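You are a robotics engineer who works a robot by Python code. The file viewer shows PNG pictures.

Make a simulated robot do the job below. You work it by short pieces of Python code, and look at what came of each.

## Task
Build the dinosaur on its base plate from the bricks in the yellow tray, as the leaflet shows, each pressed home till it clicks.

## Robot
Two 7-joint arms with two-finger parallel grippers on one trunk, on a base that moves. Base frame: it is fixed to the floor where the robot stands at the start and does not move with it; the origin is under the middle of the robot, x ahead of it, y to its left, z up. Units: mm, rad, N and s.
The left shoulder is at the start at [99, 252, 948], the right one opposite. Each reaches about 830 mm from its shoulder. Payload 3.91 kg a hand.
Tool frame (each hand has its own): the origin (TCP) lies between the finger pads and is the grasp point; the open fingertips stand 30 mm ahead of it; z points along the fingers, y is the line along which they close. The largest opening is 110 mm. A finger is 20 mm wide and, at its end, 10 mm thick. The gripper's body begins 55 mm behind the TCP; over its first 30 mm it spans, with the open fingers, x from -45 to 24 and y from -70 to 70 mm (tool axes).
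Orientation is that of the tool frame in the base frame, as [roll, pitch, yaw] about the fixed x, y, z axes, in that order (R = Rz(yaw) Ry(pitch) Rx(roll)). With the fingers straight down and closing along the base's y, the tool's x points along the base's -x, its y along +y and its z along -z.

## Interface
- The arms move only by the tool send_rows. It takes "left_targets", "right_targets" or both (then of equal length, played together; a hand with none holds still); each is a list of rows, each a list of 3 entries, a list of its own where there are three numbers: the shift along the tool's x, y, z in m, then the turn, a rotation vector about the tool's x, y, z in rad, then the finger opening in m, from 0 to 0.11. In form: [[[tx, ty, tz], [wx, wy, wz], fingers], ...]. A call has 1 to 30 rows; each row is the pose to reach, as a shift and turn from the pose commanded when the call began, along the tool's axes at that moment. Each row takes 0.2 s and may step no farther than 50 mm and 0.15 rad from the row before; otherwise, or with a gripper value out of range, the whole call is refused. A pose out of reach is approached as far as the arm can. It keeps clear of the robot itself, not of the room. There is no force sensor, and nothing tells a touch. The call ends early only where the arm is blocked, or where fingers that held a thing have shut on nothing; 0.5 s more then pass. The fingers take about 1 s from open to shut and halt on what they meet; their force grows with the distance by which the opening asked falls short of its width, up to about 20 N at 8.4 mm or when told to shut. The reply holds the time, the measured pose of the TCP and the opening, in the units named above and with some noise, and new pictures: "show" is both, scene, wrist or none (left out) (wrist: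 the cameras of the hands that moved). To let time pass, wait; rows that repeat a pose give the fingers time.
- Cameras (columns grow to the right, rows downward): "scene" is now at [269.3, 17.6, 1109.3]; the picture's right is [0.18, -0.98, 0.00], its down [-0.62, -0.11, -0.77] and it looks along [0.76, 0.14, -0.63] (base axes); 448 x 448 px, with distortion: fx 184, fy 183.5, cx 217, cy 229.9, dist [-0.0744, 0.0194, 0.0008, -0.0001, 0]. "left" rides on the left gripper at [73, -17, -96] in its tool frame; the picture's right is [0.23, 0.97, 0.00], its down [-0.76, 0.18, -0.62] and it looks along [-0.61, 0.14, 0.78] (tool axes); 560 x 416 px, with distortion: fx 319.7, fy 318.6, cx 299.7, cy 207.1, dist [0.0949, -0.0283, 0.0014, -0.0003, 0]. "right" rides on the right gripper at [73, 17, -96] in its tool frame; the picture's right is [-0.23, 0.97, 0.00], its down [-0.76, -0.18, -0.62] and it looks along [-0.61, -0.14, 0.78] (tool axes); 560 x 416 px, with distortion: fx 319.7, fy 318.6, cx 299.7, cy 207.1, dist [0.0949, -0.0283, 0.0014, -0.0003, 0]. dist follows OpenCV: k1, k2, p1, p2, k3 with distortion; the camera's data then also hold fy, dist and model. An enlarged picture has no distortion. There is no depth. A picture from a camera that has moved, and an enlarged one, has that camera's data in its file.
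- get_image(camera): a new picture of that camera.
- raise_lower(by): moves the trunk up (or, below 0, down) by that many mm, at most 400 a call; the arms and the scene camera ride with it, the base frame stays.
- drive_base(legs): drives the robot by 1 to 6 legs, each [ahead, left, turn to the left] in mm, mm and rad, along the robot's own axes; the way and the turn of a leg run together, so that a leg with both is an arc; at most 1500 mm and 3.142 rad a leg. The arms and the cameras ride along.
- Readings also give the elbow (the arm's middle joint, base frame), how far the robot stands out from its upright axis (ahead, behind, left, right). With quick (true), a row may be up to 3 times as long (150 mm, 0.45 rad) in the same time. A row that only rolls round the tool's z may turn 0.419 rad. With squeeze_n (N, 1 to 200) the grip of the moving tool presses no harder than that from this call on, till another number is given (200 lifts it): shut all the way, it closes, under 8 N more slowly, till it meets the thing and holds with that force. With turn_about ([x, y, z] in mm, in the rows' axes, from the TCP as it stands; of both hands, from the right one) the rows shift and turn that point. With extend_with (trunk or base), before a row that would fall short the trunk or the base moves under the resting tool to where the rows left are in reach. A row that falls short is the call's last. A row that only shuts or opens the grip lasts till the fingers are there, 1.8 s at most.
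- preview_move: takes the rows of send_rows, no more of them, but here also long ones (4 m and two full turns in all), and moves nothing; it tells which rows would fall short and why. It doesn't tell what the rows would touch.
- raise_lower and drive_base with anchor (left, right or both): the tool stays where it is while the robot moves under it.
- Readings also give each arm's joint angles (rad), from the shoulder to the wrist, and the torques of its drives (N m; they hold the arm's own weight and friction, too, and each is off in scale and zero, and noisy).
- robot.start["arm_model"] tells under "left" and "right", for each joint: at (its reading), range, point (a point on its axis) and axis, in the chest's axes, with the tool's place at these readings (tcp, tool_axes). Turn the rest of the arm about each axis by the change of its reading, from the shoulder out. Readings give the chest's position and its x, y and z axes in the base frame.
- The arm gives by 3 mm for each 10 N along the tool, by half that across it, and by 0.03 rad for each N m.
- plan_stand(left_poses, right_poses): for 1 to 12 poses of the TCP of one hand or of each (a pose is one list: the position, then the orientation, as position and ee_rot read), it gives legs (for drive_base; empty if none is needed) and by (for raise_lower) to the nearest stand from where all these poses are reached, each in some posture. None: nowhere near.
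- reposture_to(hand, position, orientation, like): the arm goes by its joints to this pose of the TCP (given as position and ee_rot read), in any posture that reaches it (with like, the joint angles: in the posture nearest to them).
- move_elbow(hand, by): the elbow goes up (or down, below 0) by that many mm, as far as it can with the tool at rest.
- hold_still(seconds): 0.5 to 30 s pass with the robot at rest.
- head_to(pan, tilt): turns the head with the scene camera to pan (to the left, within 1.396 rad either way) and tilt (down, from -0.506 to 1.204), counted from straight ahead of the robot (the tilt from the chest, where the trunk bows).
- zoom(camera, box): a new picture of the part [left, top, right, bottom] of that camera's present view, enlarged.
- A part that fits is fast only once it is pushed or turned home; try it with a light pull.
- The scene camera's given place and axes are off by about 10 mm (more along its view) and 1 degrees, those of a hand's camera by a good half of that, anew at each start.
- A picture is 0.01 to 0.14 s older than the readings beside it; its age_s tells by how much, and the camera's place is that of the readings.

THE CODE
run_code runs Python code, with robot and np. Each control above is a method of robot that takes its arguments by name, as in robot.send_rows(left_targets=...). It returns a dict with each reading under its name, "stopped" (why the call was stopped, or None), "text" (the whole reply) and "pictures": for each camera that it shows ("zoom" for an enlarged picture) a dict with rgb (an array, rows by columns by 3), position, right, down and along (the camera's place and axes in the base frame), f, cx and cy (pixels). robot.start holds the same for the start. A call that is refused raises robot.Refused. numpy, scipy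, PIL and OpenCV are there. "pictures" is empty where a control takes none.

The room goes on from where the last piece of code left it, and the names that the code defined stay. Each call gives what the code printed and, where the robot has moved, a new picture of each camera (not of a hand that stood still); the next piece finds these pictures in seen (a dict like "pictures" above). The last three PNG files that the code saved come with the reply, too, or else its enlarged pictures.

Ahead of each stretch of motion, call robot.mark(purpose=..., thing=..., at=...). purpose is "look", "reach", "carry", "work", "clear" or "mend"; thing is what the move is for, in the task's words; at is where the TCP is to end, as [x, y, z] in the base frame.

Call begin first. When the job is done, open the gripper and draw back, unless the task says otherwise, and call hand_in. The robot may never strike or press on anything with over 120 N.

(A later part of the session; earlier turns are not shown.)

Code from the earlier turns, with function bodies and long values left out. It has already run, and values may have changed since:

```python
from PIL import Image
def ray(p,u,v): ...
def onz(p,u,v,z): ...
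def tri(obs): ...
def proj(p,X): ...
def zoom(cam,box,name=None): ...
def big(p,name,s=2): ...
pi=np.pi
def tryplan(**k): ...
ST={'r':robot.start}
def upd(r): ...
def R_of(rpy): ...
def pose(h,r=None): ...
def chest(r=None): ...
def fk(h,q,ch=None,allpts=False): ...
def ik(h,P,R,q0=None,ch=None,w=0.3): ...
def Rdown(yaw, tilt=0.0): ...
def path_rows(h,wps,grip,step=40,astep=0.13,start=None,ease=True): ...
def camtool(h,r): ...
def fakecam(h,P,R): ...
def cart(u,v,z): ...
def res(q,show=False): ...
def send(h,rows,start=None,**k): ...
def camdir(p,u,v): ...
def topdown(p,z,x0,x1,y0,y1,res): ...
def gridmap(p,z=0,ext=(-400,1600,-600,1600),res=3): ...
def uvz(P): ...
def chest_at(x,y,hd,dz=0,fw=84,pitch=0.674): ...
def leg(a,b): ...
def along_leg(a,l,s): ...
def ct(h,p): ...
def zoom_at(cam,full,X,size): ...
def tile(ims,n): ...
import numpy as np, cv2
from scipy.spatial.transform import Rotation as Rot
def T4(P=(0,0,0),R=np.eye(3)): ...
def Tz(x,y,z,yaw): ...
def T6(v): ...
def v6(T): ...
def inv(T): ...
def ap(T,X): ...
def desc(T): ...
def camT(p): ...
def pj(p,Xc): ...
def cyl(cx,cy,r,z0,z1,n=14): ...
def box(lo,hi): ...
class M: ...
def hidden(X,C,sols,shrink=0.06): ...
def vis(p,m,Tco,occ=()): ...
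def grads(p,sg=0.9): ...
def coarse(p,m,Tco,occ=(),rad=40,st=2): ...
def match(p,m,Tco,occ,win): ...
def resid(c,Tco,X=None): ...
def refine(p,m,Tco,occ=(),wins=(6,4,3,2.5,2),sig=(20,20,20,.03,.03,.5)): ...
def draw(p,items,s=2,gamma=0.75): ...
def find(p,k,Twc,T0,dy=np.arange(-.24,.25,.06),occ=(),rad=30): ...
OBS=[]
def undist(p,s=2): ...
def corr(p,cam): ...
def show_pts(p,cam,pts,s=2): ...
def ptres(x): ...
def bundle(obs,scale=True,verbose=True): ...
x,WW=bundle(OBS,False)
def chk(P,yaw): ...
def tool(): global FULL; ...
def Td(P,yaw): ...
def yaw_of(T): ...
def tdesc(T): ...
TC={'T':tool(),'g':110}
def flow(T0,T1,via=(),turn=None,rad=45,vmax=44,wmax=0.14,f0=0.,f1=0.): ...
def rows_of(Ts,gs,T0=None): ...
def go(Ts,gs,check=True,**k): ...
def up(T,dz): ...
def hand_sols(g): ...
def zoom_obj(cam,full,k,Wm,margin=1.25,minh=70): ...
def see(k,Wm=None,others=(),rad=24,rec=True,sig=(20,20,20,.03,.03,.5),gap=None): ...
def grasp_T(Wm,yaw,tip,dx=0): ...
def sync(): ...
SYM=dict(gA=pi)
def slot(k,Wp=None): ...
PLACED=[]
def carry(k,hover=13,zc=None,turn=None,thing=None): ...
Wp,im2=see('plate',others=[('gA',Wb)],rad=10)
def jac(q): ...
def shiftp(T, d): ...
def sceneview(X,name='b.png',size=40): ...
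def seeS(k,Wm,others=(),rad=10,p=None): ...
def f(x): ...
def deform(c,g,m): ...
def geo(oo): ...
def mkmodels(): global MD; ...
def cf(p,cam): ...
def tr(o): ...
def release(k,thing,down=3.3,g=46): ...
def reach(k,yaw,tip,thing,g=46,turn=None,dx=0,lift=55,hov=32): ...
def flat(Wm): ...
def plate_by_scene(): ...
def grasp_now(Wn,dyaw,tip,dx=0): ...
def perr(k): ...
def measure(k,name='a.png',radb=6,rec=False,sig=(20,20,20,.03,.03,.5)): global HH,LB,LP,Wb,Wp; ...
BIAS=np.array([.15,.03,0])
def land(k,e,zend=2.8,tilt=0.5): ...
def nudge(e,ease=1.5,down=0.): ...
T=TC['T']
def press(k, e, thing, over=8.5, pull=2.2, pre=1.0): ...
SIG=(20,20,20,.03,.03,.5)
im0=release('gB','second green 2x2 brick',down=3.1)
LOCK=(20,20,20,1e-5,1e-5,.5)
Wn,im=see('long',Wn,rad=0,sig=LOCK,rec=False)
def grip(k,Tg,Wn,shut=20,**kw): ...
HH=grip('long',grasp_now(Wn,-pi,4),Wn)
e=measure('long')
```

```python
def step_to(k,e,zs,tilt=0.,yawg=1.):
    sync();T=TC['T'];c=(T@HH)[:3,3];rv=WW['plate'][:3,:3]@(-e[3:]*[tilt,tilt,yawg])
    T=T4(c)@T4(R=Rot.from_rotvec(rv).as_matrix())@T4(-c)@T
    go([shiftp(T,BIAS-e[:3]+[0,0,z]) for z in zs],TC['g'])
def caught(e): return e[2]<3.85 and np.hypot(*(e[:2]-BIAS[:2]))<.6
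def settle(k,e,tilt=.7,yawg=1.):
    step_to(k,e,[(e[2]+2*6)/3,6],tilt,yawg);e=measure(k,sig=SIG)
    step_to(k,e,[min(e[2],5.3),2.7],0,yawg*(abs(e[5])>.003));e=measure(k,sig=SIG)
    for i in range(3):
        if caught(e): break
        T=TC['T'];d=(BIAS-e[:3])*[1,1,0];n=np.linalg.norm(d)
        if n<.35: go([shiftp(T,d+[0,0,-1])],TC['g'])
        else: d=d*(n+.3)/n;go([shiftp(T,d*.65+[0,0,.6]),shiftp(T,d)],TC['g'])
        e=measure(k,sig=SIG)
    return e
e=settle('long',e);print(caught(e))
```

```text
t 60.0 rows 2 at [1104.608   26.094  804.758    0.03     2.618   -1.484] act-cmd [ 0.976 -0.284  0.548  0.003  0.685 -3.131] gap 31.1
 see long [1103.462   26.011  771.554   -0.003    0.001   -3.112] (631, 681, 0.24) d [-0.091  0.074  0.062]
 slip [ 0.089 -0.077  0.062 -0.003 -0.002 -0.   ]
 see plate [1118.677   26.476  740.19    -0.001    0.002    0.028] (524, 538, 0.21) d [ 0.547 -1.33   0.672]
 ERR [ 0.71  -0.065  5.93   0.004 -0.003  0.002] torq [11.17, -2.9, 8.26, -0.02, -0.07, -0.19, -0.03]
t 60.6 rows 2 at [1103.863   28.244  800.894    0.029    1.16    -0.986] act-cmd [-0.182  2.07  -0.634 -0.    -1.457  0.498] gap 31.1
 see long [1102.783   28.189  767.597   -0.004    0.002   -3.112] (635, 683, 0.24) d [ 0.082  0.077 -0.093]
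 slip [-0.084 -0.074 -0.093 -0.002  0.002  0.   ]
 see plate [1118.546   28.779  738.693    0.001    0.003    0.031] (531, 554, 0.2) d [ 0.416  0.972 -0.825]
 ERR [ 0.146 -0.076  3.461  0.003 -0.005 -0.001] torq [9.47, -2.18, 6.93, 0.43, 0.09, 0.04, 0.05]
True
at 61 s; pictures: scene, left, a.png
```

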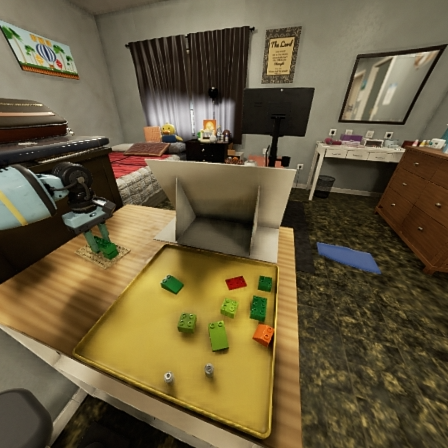

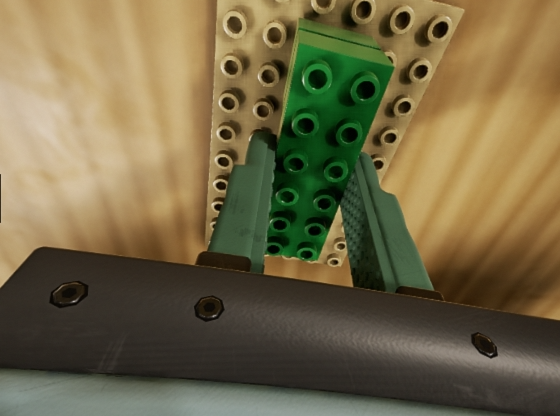

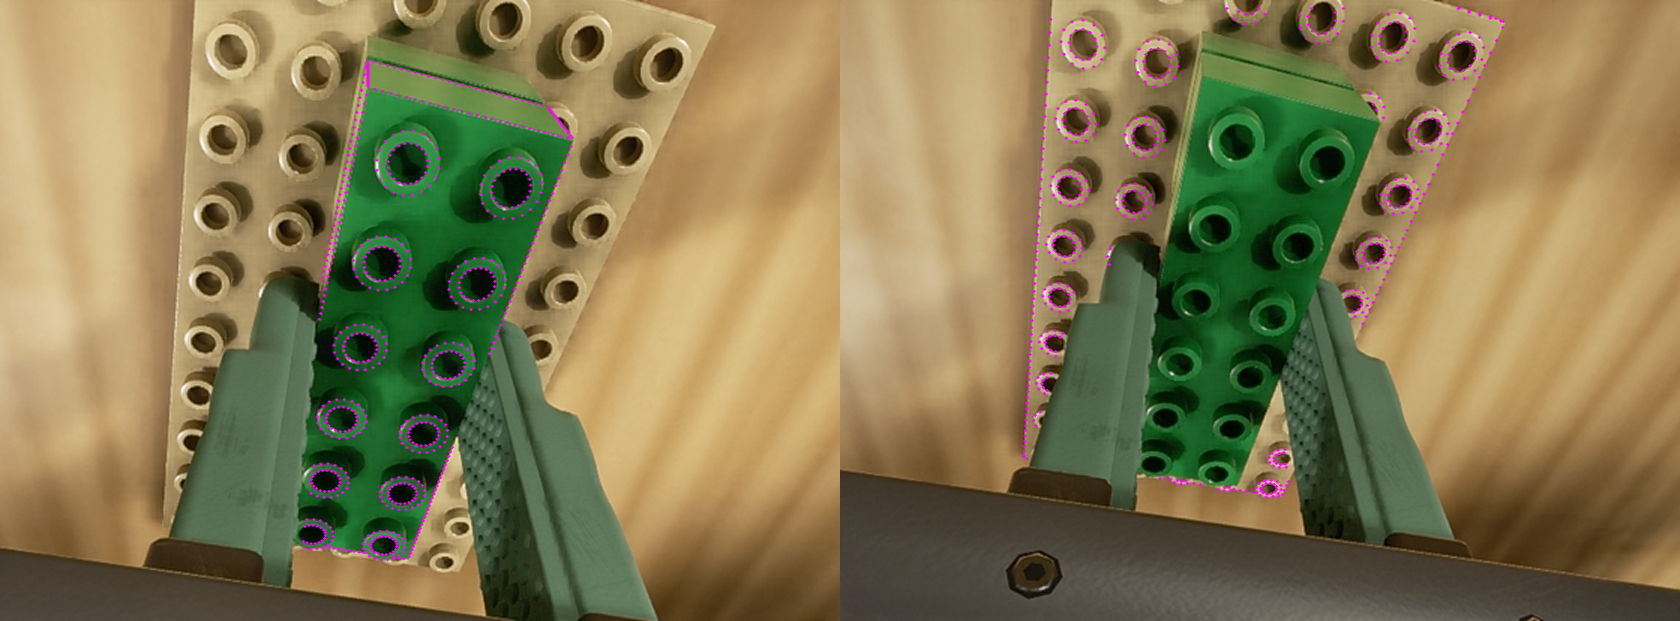

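```python
e=press('long',e,'green 2x6 brick',over=11,pull=1.8)
p=sceneview(slot('long')[:3,3],'c.png',50)
```

```text
t 61.7 rows 4 at [1104.034   26.397  798.388    0.03    -5.269    0.167] act-cmd [-0.011  0.223 10.321  0.001 -7.887  1.651] gap 31.1
 see long [1102.962   26.051  765.357    0.004    0.      -3.111] (613, 680, 0.22) d [ 0.047 -0.075  0.263]
 slip [-0.044  0.078  0.263  0.001 -0.    -0.   ]
 see plate [1118.643   26.746  739.888   -0.       0.005    0.032] (532, 561, 0.21) d [ 0.513 -1.061  0.37 ]
 ERR [ 0.184 -0.198 -0.006 -0.003 -0.005 -0.002] torq [3.1, -1.17, 1.55, 0.75, 0.3, -0.29, 0.03]
t 62.6 rows 3 at [1104.837   25.82   798.083    0.028    3.783    2.631] act-cmd [ 0.791 -0.355 -2.784 -0.001  1.165  4.115] gap 31.1
 see long [1103.695   25.77   765.057   -0.005   -0.001   -3.113] (616, 680, 0.22) d [ 0.012 -0.005  0.004]
 slip [-0.012  0.006  0.004  0.     0.001 -0.   ]
 see plate [1119.318   26.601  739.587    0.006    0.006    0.03 ] (535, 562, 0.2) d [ 1.188 -1.206  0.069]
 ERR [ 0.201 -0.191 -0.025 -0.001 -0.005 -0.002] torq [11.91, -2.15, 8.49, -0.23, -0.02, 0.04, -0.06]
 scene plate [1118.354   28.122  740.145    0.008    0.001    0.031] (952, 1009, 0.27)
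plate rose 0.6264473036122808 -0.30128520820414906
at 63 s; pictures: scene, left, b.png, a.png, c.png
```

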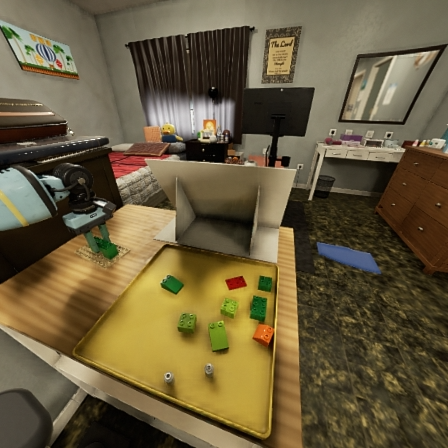

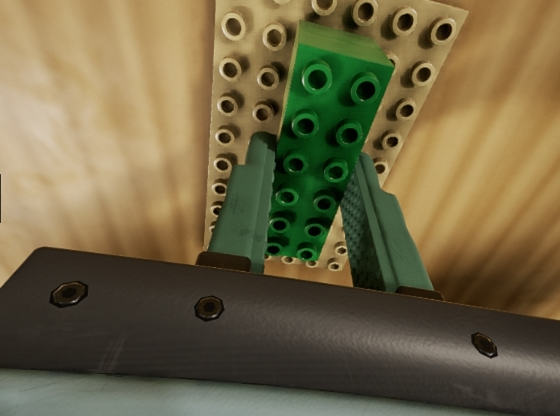

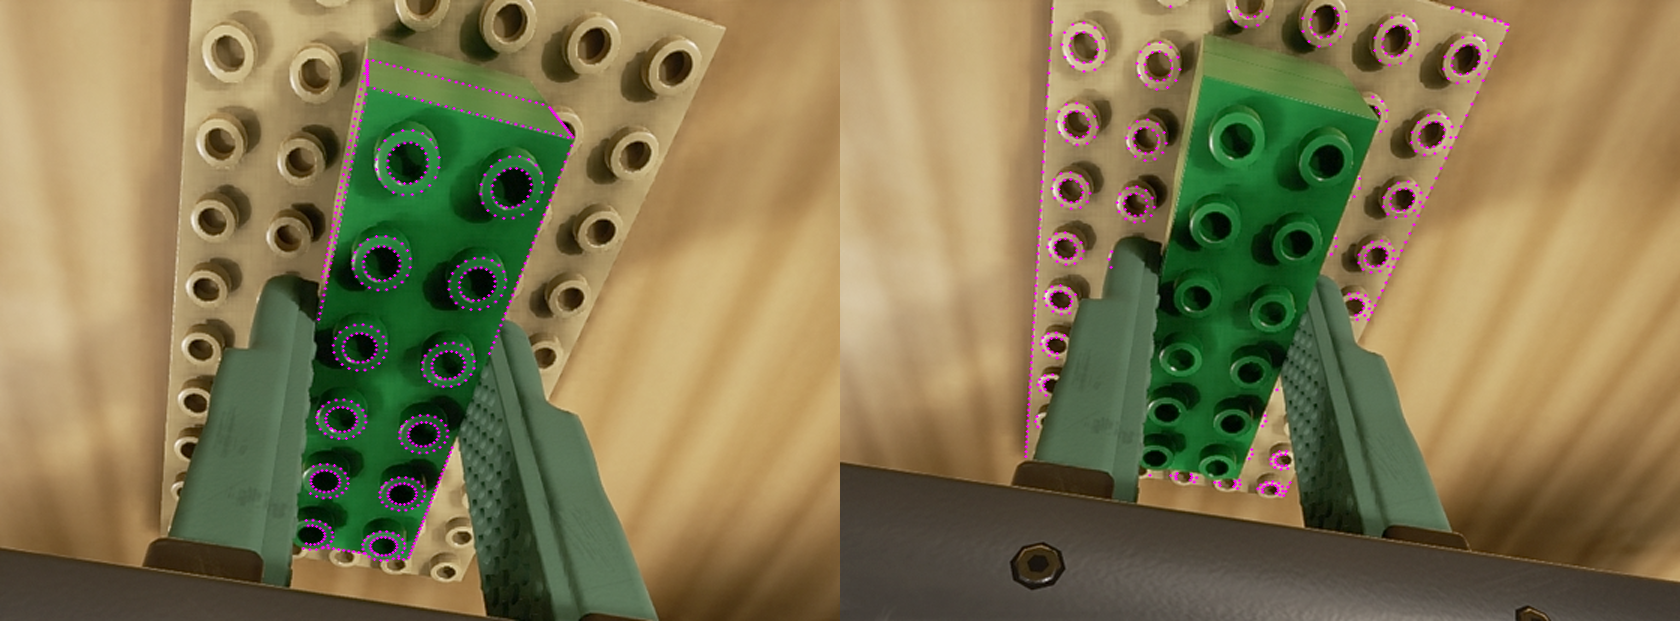

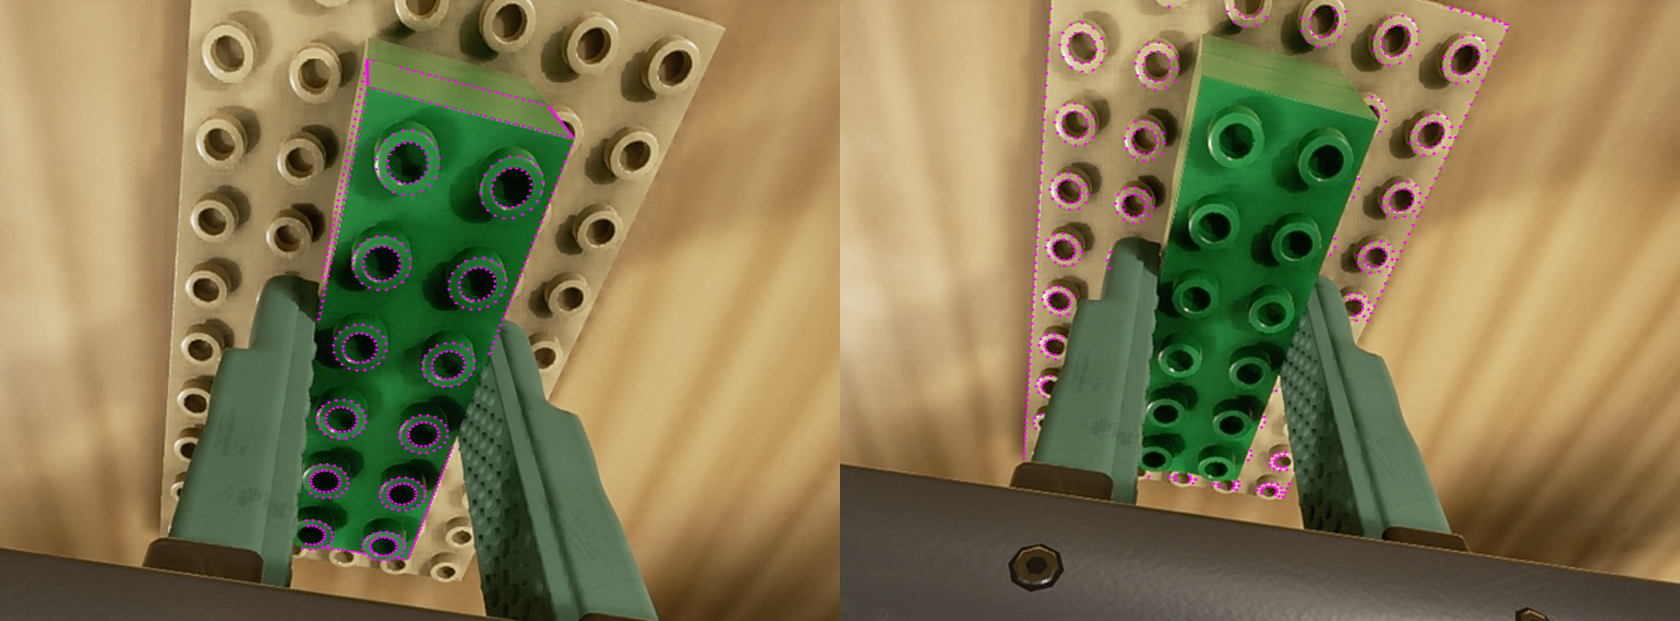

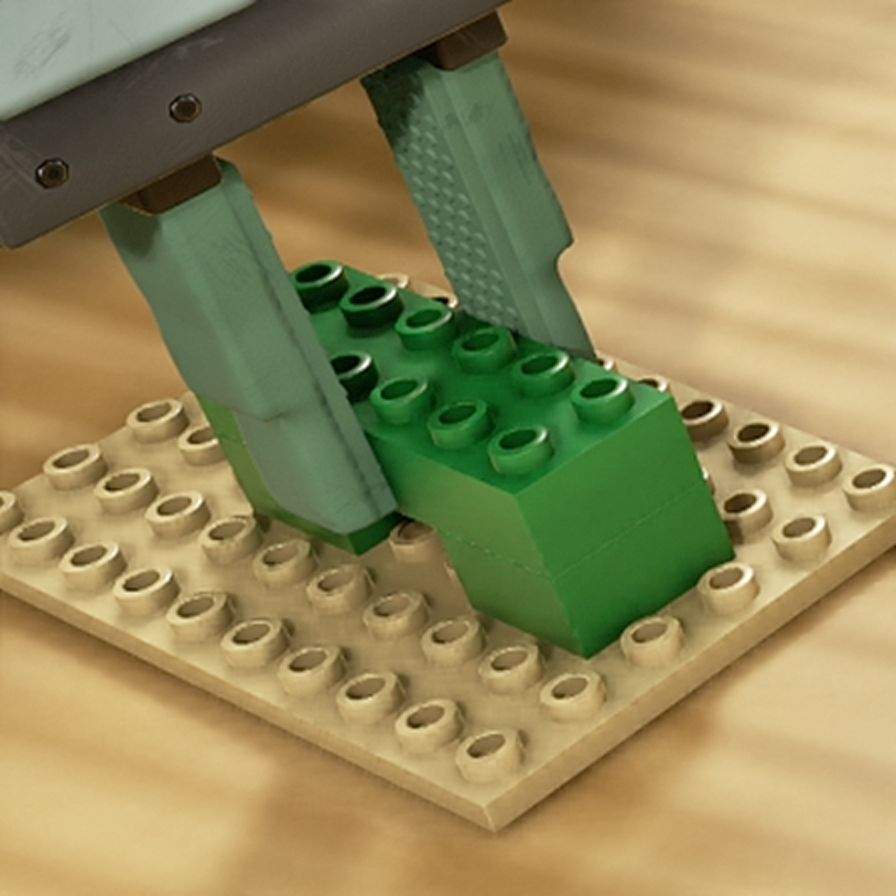

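```python
def reach(k,yaw,tip,thing,g=46,turn=None,dx=0,lift=55,hov=32):
    Tg=grasp_T(WW[k],yaw,tip,dx);robot.mark(purpose='reach',thing=thing,at=Tg[:3,3].tolist())
    sync();T0=TC['T'];Th=up(Tg,hov);zc=T0[2,3]+lift
    Ts=flow(T0,Th,via=[np.r_[T0[:2,3],zc],np.r_[Th[:2,3],max(Th[2,3]+35,zc-40)]],f0=30,f1=10,turn=turn)
    go(Ts,np.interp(np.arange(len(Ts)),[4,len(Ts)-3],[TC['g'],g]))
    Wn,im=see(k,rad=30,sig=LOCK);return Wn,im
im0=release('long','green 2x6 brick',down=1.3)
Wn,im=reach('limeA',desc(WW['limeA'])[5],4,'lime 2x2 brick',lift=50)
Image.fromarray(np.hstack([im0,im])).save('a.png');plate_by_scene()
```

```text
t 63.2 rows 2 at [1104.872   25.958  797.638    0.03     3.708    1.86 ] act-cmd [ 0.826 -0.216 -1.929  0.001  1.09   3.344] gap 45.9
 see plate [1119.382   26.475  739.405    0.       0.002    0.033] (531, 557, 0.22) d [ 1.252 -1.332 -0.113]
 see long [1103.655   25.834  764.727   -0.001    0.002   -3.11 ] (692, 751, 0.22) d [ 0.223 -0.112 -0.104]
 SEAT [-0.22   0.119 -0.104 -0.001  0.003 -0.   ]
t 66.3 rows 13 at [729.849  93.317 811.882   0.358  -2.482  -4.567] act-cmd [-0.415  1.832  2.03  -0.001 -2.482 -4.567] gap 45.9
 see limeA [731.805  91.881 744.798   0.     -0.      0.358] (337, 361, 0.25) d [1.54  0.396 0.946]
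 scene plate [1119.139   27.678  739.084    0.002   -0.002    0.033] (542, 1055, 0.3)
at 66 s; pictures: scene, left, a.png
```

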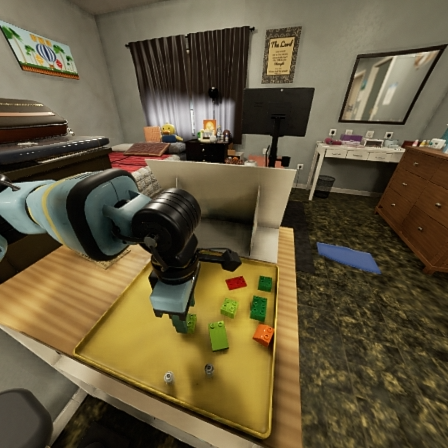

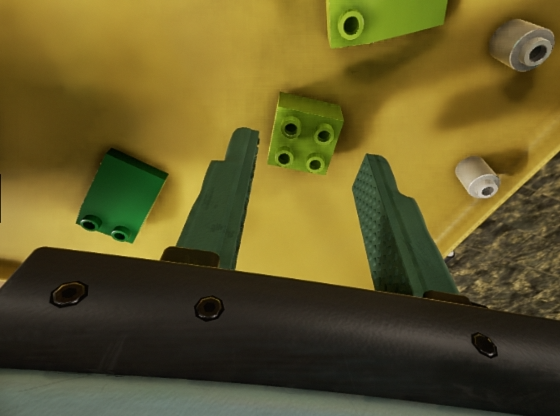

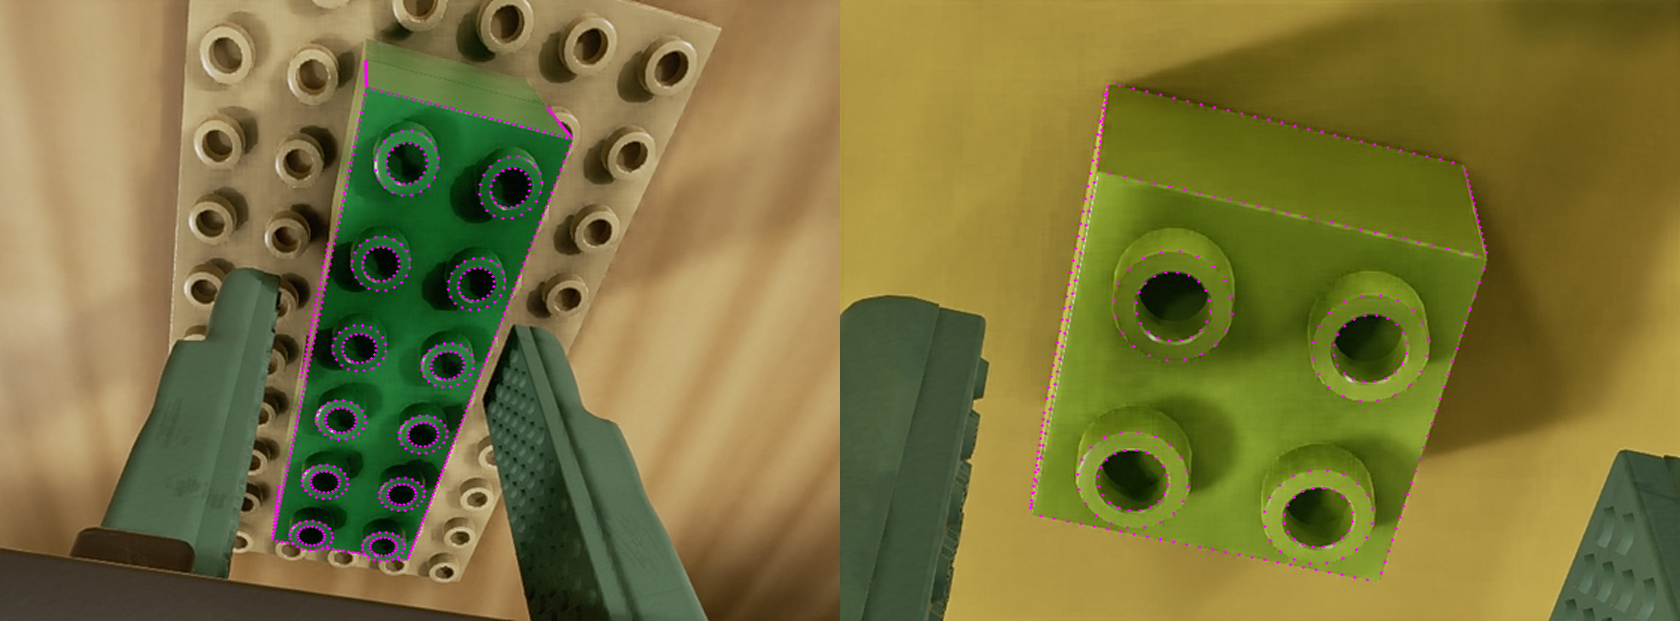

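```python
def plate_by_scene():
    a=seeS('plate',WW['plate'],[(o,slot(o)) for o in PLACED],6);Wn_=flat(a['Twc']@a['T'])
    if a['c'] and a['c']['q'][0]>.8*a['c']['q'][1]: WW['plate']=Wn_
    else: print(' plate hidden, kept')
WW['plate']=Tz(1118.6,28.0,739.6,.033)
for k in('eye1','eye2'): see(k,sig=(20,20,20,1e-5,1e-5,1e-5),rad=30)
HH=grip('limeA',grasp_now(Wn,0,4),Wn);SYM['limeA']=pi
assert abs(yaw_of(slot('limeA')@inv(HH)))<.2 and 28<ST['r']['left_finger_gap']<32
r=carry('limeA',hover=11,thing='lime 2x2 brick');e=measure('limeA')
```

```text
see eye1 [699.805 185.272 746.748  -0.     -0.     -2.223] (98, 118, 0.3) d [ 1.159 -1.822  2.896]
 see eye2 [648.727 143.698 746.883  -0.     -0.     -2.054] (95, 125, 0.37) d [ 2.21  -1.114  3.031]
t 68.0 rows 6 at [732.154  92.276 777.63    0.359   3.724   8.501] act-cmd [ 0.349  0.395 -1.168  0.002  3.724  8.501] gap 31.3
 see limeA [731.317  92.096 743.463   0.     -0.      0.36 ] (265, 284, 0.24) d [-0.488  0.216 -1.336]
 in hand [ 0.619 -0.095 34.173] [-0.006 -0.007  0.   ]
t 71.3 rows 14 at [1103.653   26.429  831.493    0.031    2.926    5.057] act-cmd [ 0.194 -0.944  2.125 -0.002 -3.329 -1.798] gap 31.3
 see limeA [1102.793   26.407  797.466   -0.002   -0.004    0.032] (255, 284, 0.2) d [-0.071 -0.008  0.142]
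 slip [-0.071 -0.007  0.142  0.001 -0.002  0.001]
 see plate [1119.387   27.555  740.097   -0.001    0.002    0.032] (623, 640, 0.19) d [ 0.787 -0.445  0.497]
 ERR [-0.759 -0.64  12.728 -0.001 -0.006 -0.   ] torq [11.68, -1.4, 7.73, 0.58, 0.0, -0.17, 0.0]
at 71 s; pictures: scene, left, b.png, a.png
```

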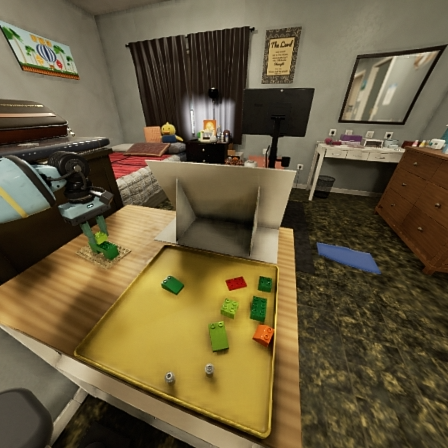

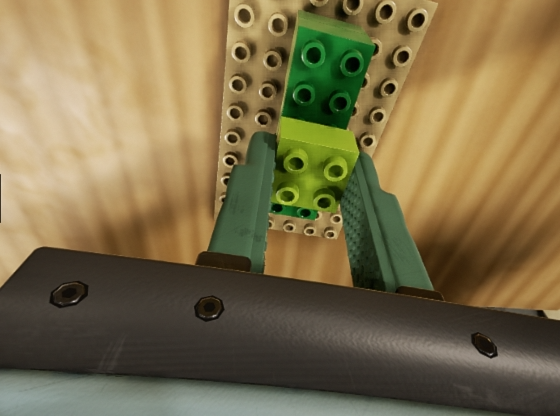

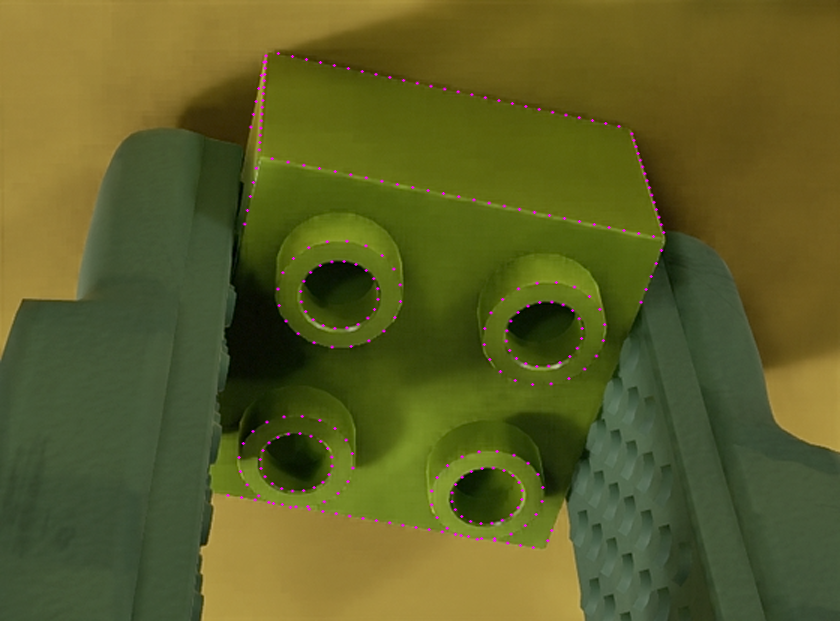

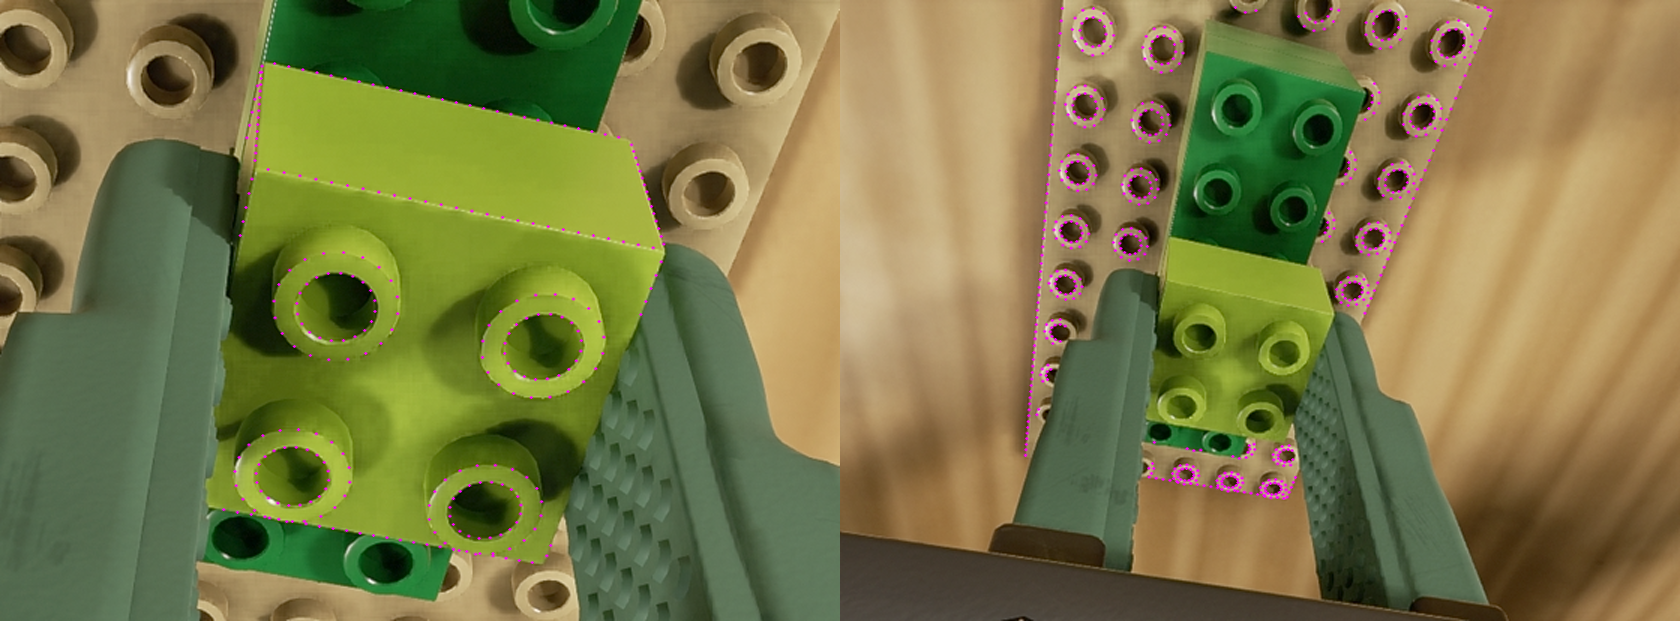

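```python
BIAS=np.array([.25,-.1,0])
e=settle('limeA',e,tilt=.3)
if caught(e): e=press('limeA',e,'lime 2x2 brick',over=8,pull=2)
```

```text
t 72.0 rows 2 at [1104.357   26.305  822.77     0.031    2.001    5.116] act-cmd [-0.348 -0.685 -1.993 -0.001 -1.31  -1.726] gap 31.3
 see limeA [1103.488   26.208  788.768   -0.005   -0.004    0.031] (253, 284, 0.2) d [-0.007 -0.043  0.024]
 slip [-0.008 -0.043  0.024 -0.002 -0.    -0.001]
 see plate [1119.084   27.459  738.326   -0.001    0.002    0.032] (599, 608, 0.19) d [ 0.484 -0.541 -1.274]
 ERR [ 0.263 -0.781  5.808 -0.004 -0.006 -0.001] torq [11.58, -2.58, 7.83, 0.33, -0.02, -0.08, 0.03]
t 72.7 rows 2 at [1105.024   27.746  821.714    0.03     0.466    5.484] act-cmd [ 0.703  0.76   2.051 -0.    -1.535  0.368] gap 31.3
 see limeA [1104.124   27.384  787.782   -0.015   -0.004    0.027] (254, 285, 0.22) d [-0.019 -0.213  0.07 ]
 slip [-0.026 -0.213  0.068 -0.009 -0.001 -0.004]
 see plate [1119.955   28.224  739.409   -0.001    0.004    0.031] (610, 628, 0.19) d [ 1.355  0.224 -0.191]
 ERR [-0.023 -0.406  3.715 -0.014 -0.008 -0.004] torq [10.64, -2.26, 7.25, 0.56, 0.16, -0.1, 0.06]
t 73.8 rows 4 at [1104.003   27.125  819.929    0.029   -1.011    4.876] act-cmd [-0.318  0.14  10.982 -0.001 -3.012 -0.24 ] gap 31.3
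 see limeA [1103.177   26.925  785.953   -0.005   -0.003    0.029] (262, 285, 0.21) d [ 0.054  0.211 -0.044]
 slip [ 0.059  0.211 -0.041  0.012  0.001  0.003]
 see plate [1118.994   27.652  740.998    0.       0.003    0.03 ] (618, 627, 0.19) d [ 0.394 -0.348  1.398]
 ERR [ 0.045 -0.228  0.311 -0.005 -0.006 -0.001] torq [3.88, -2.53, 2.51, 1.24, 0.49, -0.48, 0.06]
t 74.6 rows 3 at [1104.358   26.525  818.847    0.03     3.322    7.201] act-cmd [ 0.037 -0.461 -0.101 -0.     1.322  2.085] gap 31.3
 see limeA [1103.452   26.544  784.912    0.004   -0.001    0.031] (259, 285, 0.17) d [-0.001  0.073  0.041]
 slip [0.001 0.073 0.041 0.005 0.    0.001]
 see plate [1119.188   27.443  739.945    0.004    0.005    0.031] (592, 609, 0.19) d [ 0.588 -0.557  0.345]
 ERR [ 0.016 -0.218  0.288  0.    -0.006 -0.   ] torq [12.64, -2.03, 8.62, 0.01, 0.04, 0.01, -0.01]
 scene plate [1118.607   28.423  739.704    0.005   -0.001    0.032] (939, 999, 0.3)
plate rose 0.10395081560091057 -1.0533152603079543
at 75 s; pictures: scene, left, b.png, a.png
```

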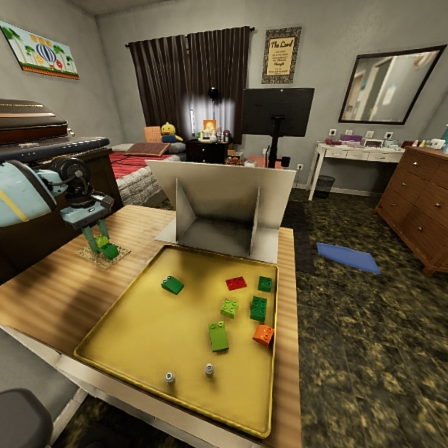

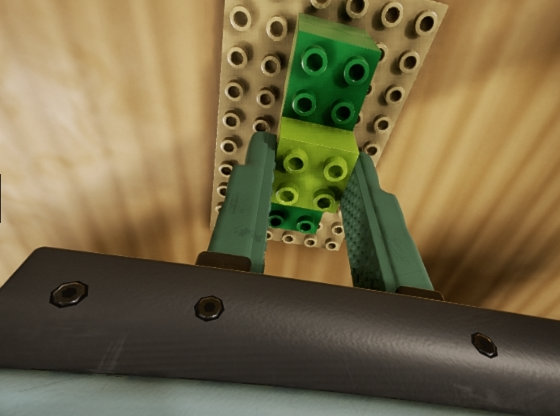

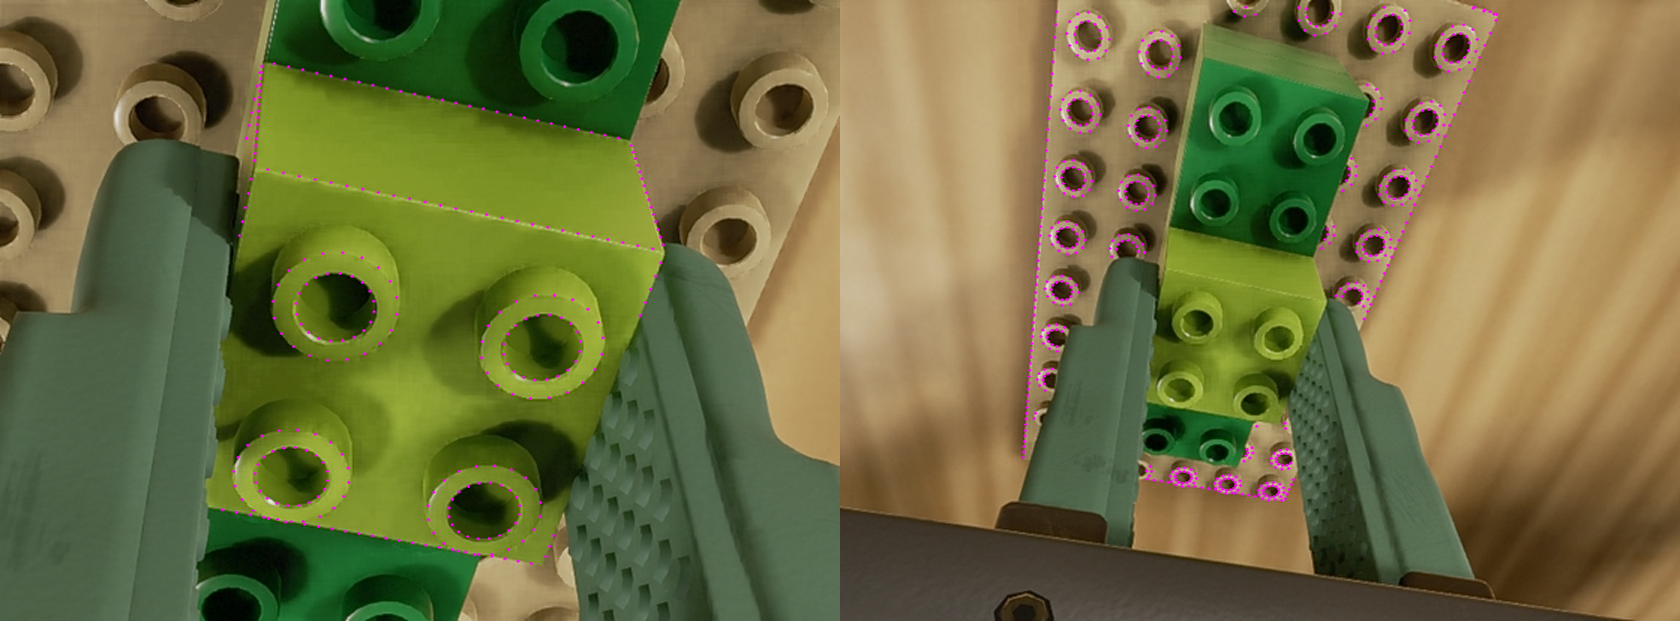

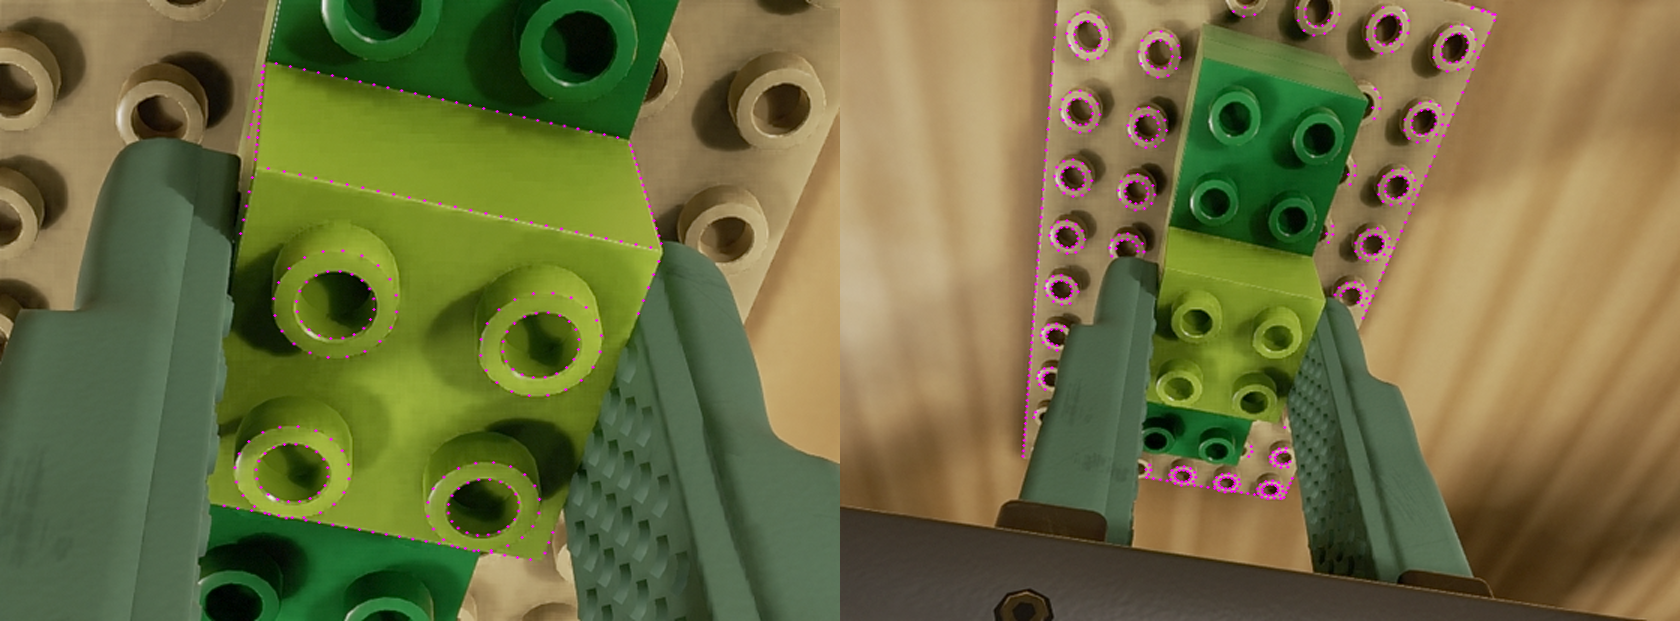

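```python
def rose(k):
    a=seeS('plate',WW['plate'],[(o,slot(o)) for o in PLACED+[k]],8);return (a['Twc']@a['T'])[2,3]-739.55
go([up(TC['T'],2)],20);e=measure('limeA');dz=rose('limeA');print(dz)
if dz>.8 and e[2]<.7:
    im0=release('limeA','lime 2x2 brick',down=dz+.5)
    Wn,im=reach('limeB',desc(WW['limeB'])[5],4,'second lime 2x2 brick',g=42,lift=45)
    Image.fromarray(np.hstack([im0,im])).save('a.png');plate_by_scene()
    Tg=grasp_now(Wn,0,4);print(ap(inv(Tg)@WW['lslope'],[(24,16,19),(24,-16,19)]))
```

```text
t 75.2 rows 1 at [1103.9     26.909  819.849    0.031    2.822    5.639] act-cmd [-0.421 -0.077 -1.099  0.     0.821  0.523] gap 31.3
 see limeA [1103.055   26.882  785.907    0.002   -0.003    0.031] (259, 285, 0.2) d [ 0.008 -0.029 -0.006]
 slip [ 0.007 -0.029 -0.005 -0.001 -0.    -0.001]
 see plate [1118.818   27.774  741.002    0.004    0.003    0.032] (612, 624, 0.18) d [ 0.218 -0.226  1.402]
 ERR [ 0.06  -0.221  0.252 -0.001 -0.006 -0.001] torq [12.43, -2.19, 8.15, 0.1, -0.04, -0.05, -0.03]
 scene plate [1117.74    28.185  743.165    0.006   -0.       0.031] (959, 1009, 0.27)
3.614924767481739
t 75.9 rows 2 at [1104.244   26.581  817.381    0.031    1.674    6.266] act-cmd [-0.077 -0.404  0.549  0.    -0.327  1.151] gap 45.7
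 see plate [1119.103   27.215  739.03    -0.001    0.003    0.032] (629, 643, 0.18) d [ 0.503 -0.785 -0.57 ]
 see limeA [1103.248   26.556  784.029    0.001   -0.003    0.032] (343, 361, 0.16) d [-0.009 -0.187  0.346]
 SEAT [-0.016 -0.187  0.346  0.002 -0.006  0.   ]
t 79.1 rows 14 at [666.034  19.629 810.523   0.063   3.72   -4.767] act-cmd [-1.859  1.261  0.671 -0.004  3.72  -4.767] gap 42.9
 see limeB [668.35   18.864 744.293   0.     -0.      0.067] (334, 361, 0.2) d [0.458 0.496 0.44 ]
 scene plate [1118.201   27.992  739.449    0.003   -0.001    0.032] (944, 1003, 0.29)
[[-24.76   56.398  15.44 ]
 [  1.036  37.462  15.44 ]]
at 79 s; pictures: scene, left, a.png
```

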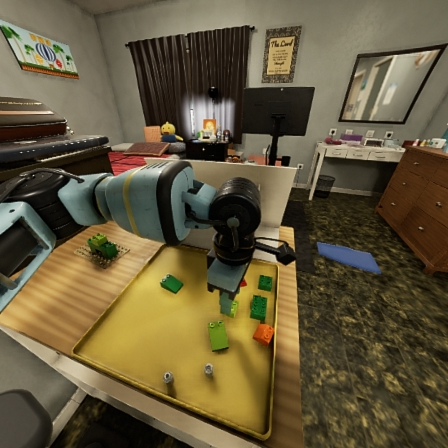

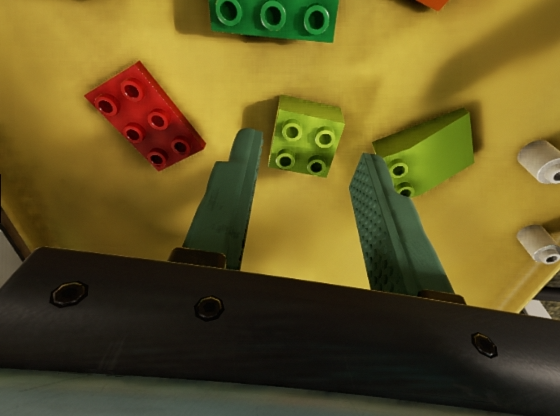

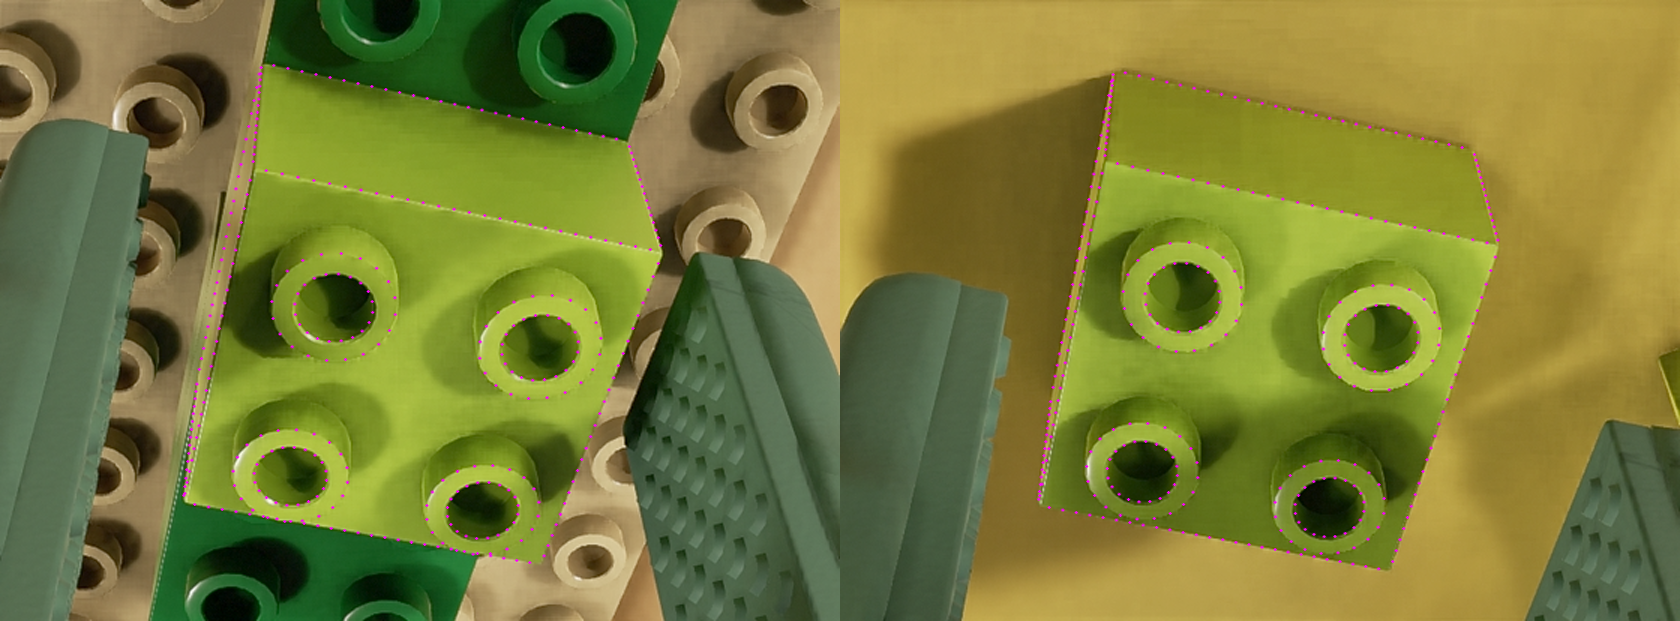

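```python
def carry(k,hover=11,zc=None,turn=None,thing=None,off=(0,0)):
    Tp=slot(k)@inv(HH);robot.mark(purpose='carry',thing=thing,at=Tp[:3,3].tolist())
    sync();T0=TC['T'];Th=shiftp(Tp,[*off,hover]);zc=zc or max(T0[2,3]+65,Th[2,3]+50)
    Ts=flow(T0,Th,via=[np.r_[T0[:2,3],max(T0[2,3]+65,zc-40)],np.r_[Th[:2,3],zc]],f0=30,f1=35,turn=turn)
    return go(Ts,TC['g'])
for k in('red','lslope'): see(k,sig=LOCK,rad=20)
HH=grip('limeB',grasp_now(Wn,0,4.5)@T4((0,-.5,0)),Wn);SYM['limeB']=pi
assert abs(yaw_of(slot('limeB')@inv(HH)))<.2 and 28<ST['r']['left_finger_gap']<32
r=carry('limeB',thing='second lime 2x2 brick',off=(-5,0));e=measure('limeB')
```

```text
see red [686.154 -58.06  743.811   0.     -0.      0.77 ] (432, 450, 0.27) d [ 0.659  0.243 -0.041]
 see lslope [661.549  84.994 745.211   0.      0.     -0.878] (178, 221, 0.32) d [0.001 0.161 1.359]
t 80.9 rows 6 at [669.877  17.342 778.733   0.073  -0.103   5.134] act-cmd [ 1.493 -1.022 -0.06   0.005 -0.103  5.134] gap 31.1
 see limeB [668.416  17.119 744.494  -0.     -0.      0.077] (251, 285, 0.19) d [ 0.065 -1.745  0.201]
 in hand [ 1.298 -0.126 34.246] [-0.    -0.005  0.004]
t 84.1 rows 14 at [1064.532   25.555  825.678    0.028   -3.746    4.871] act-cmd [-2.166 -0.905 -3.61   0.    -3.875 -0.263] gap 31.1
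 see limeB [1063.178   25.341  791.455   -0.003   -0.005    0.033] (263, 285, 0.21) d [0.107 0.077 0.015]
 slip [ 0.109  0.073  0.016  0.001 -0.005  0.001]
 see plate [1117.483   27.324  738.386   -0.       0.002    0.031] (538, 549, 0.17) d [-0.719 -0.668 -1.064]
 ERR [-6.449 -0.298  8.358 -0.002 -0.007  0.002] torq [11.63, -2.81, 8.31, 0.42, -0.05, -0.15, 0.12]
at 84 s; pictures: scene, left, b.png, a.png
```

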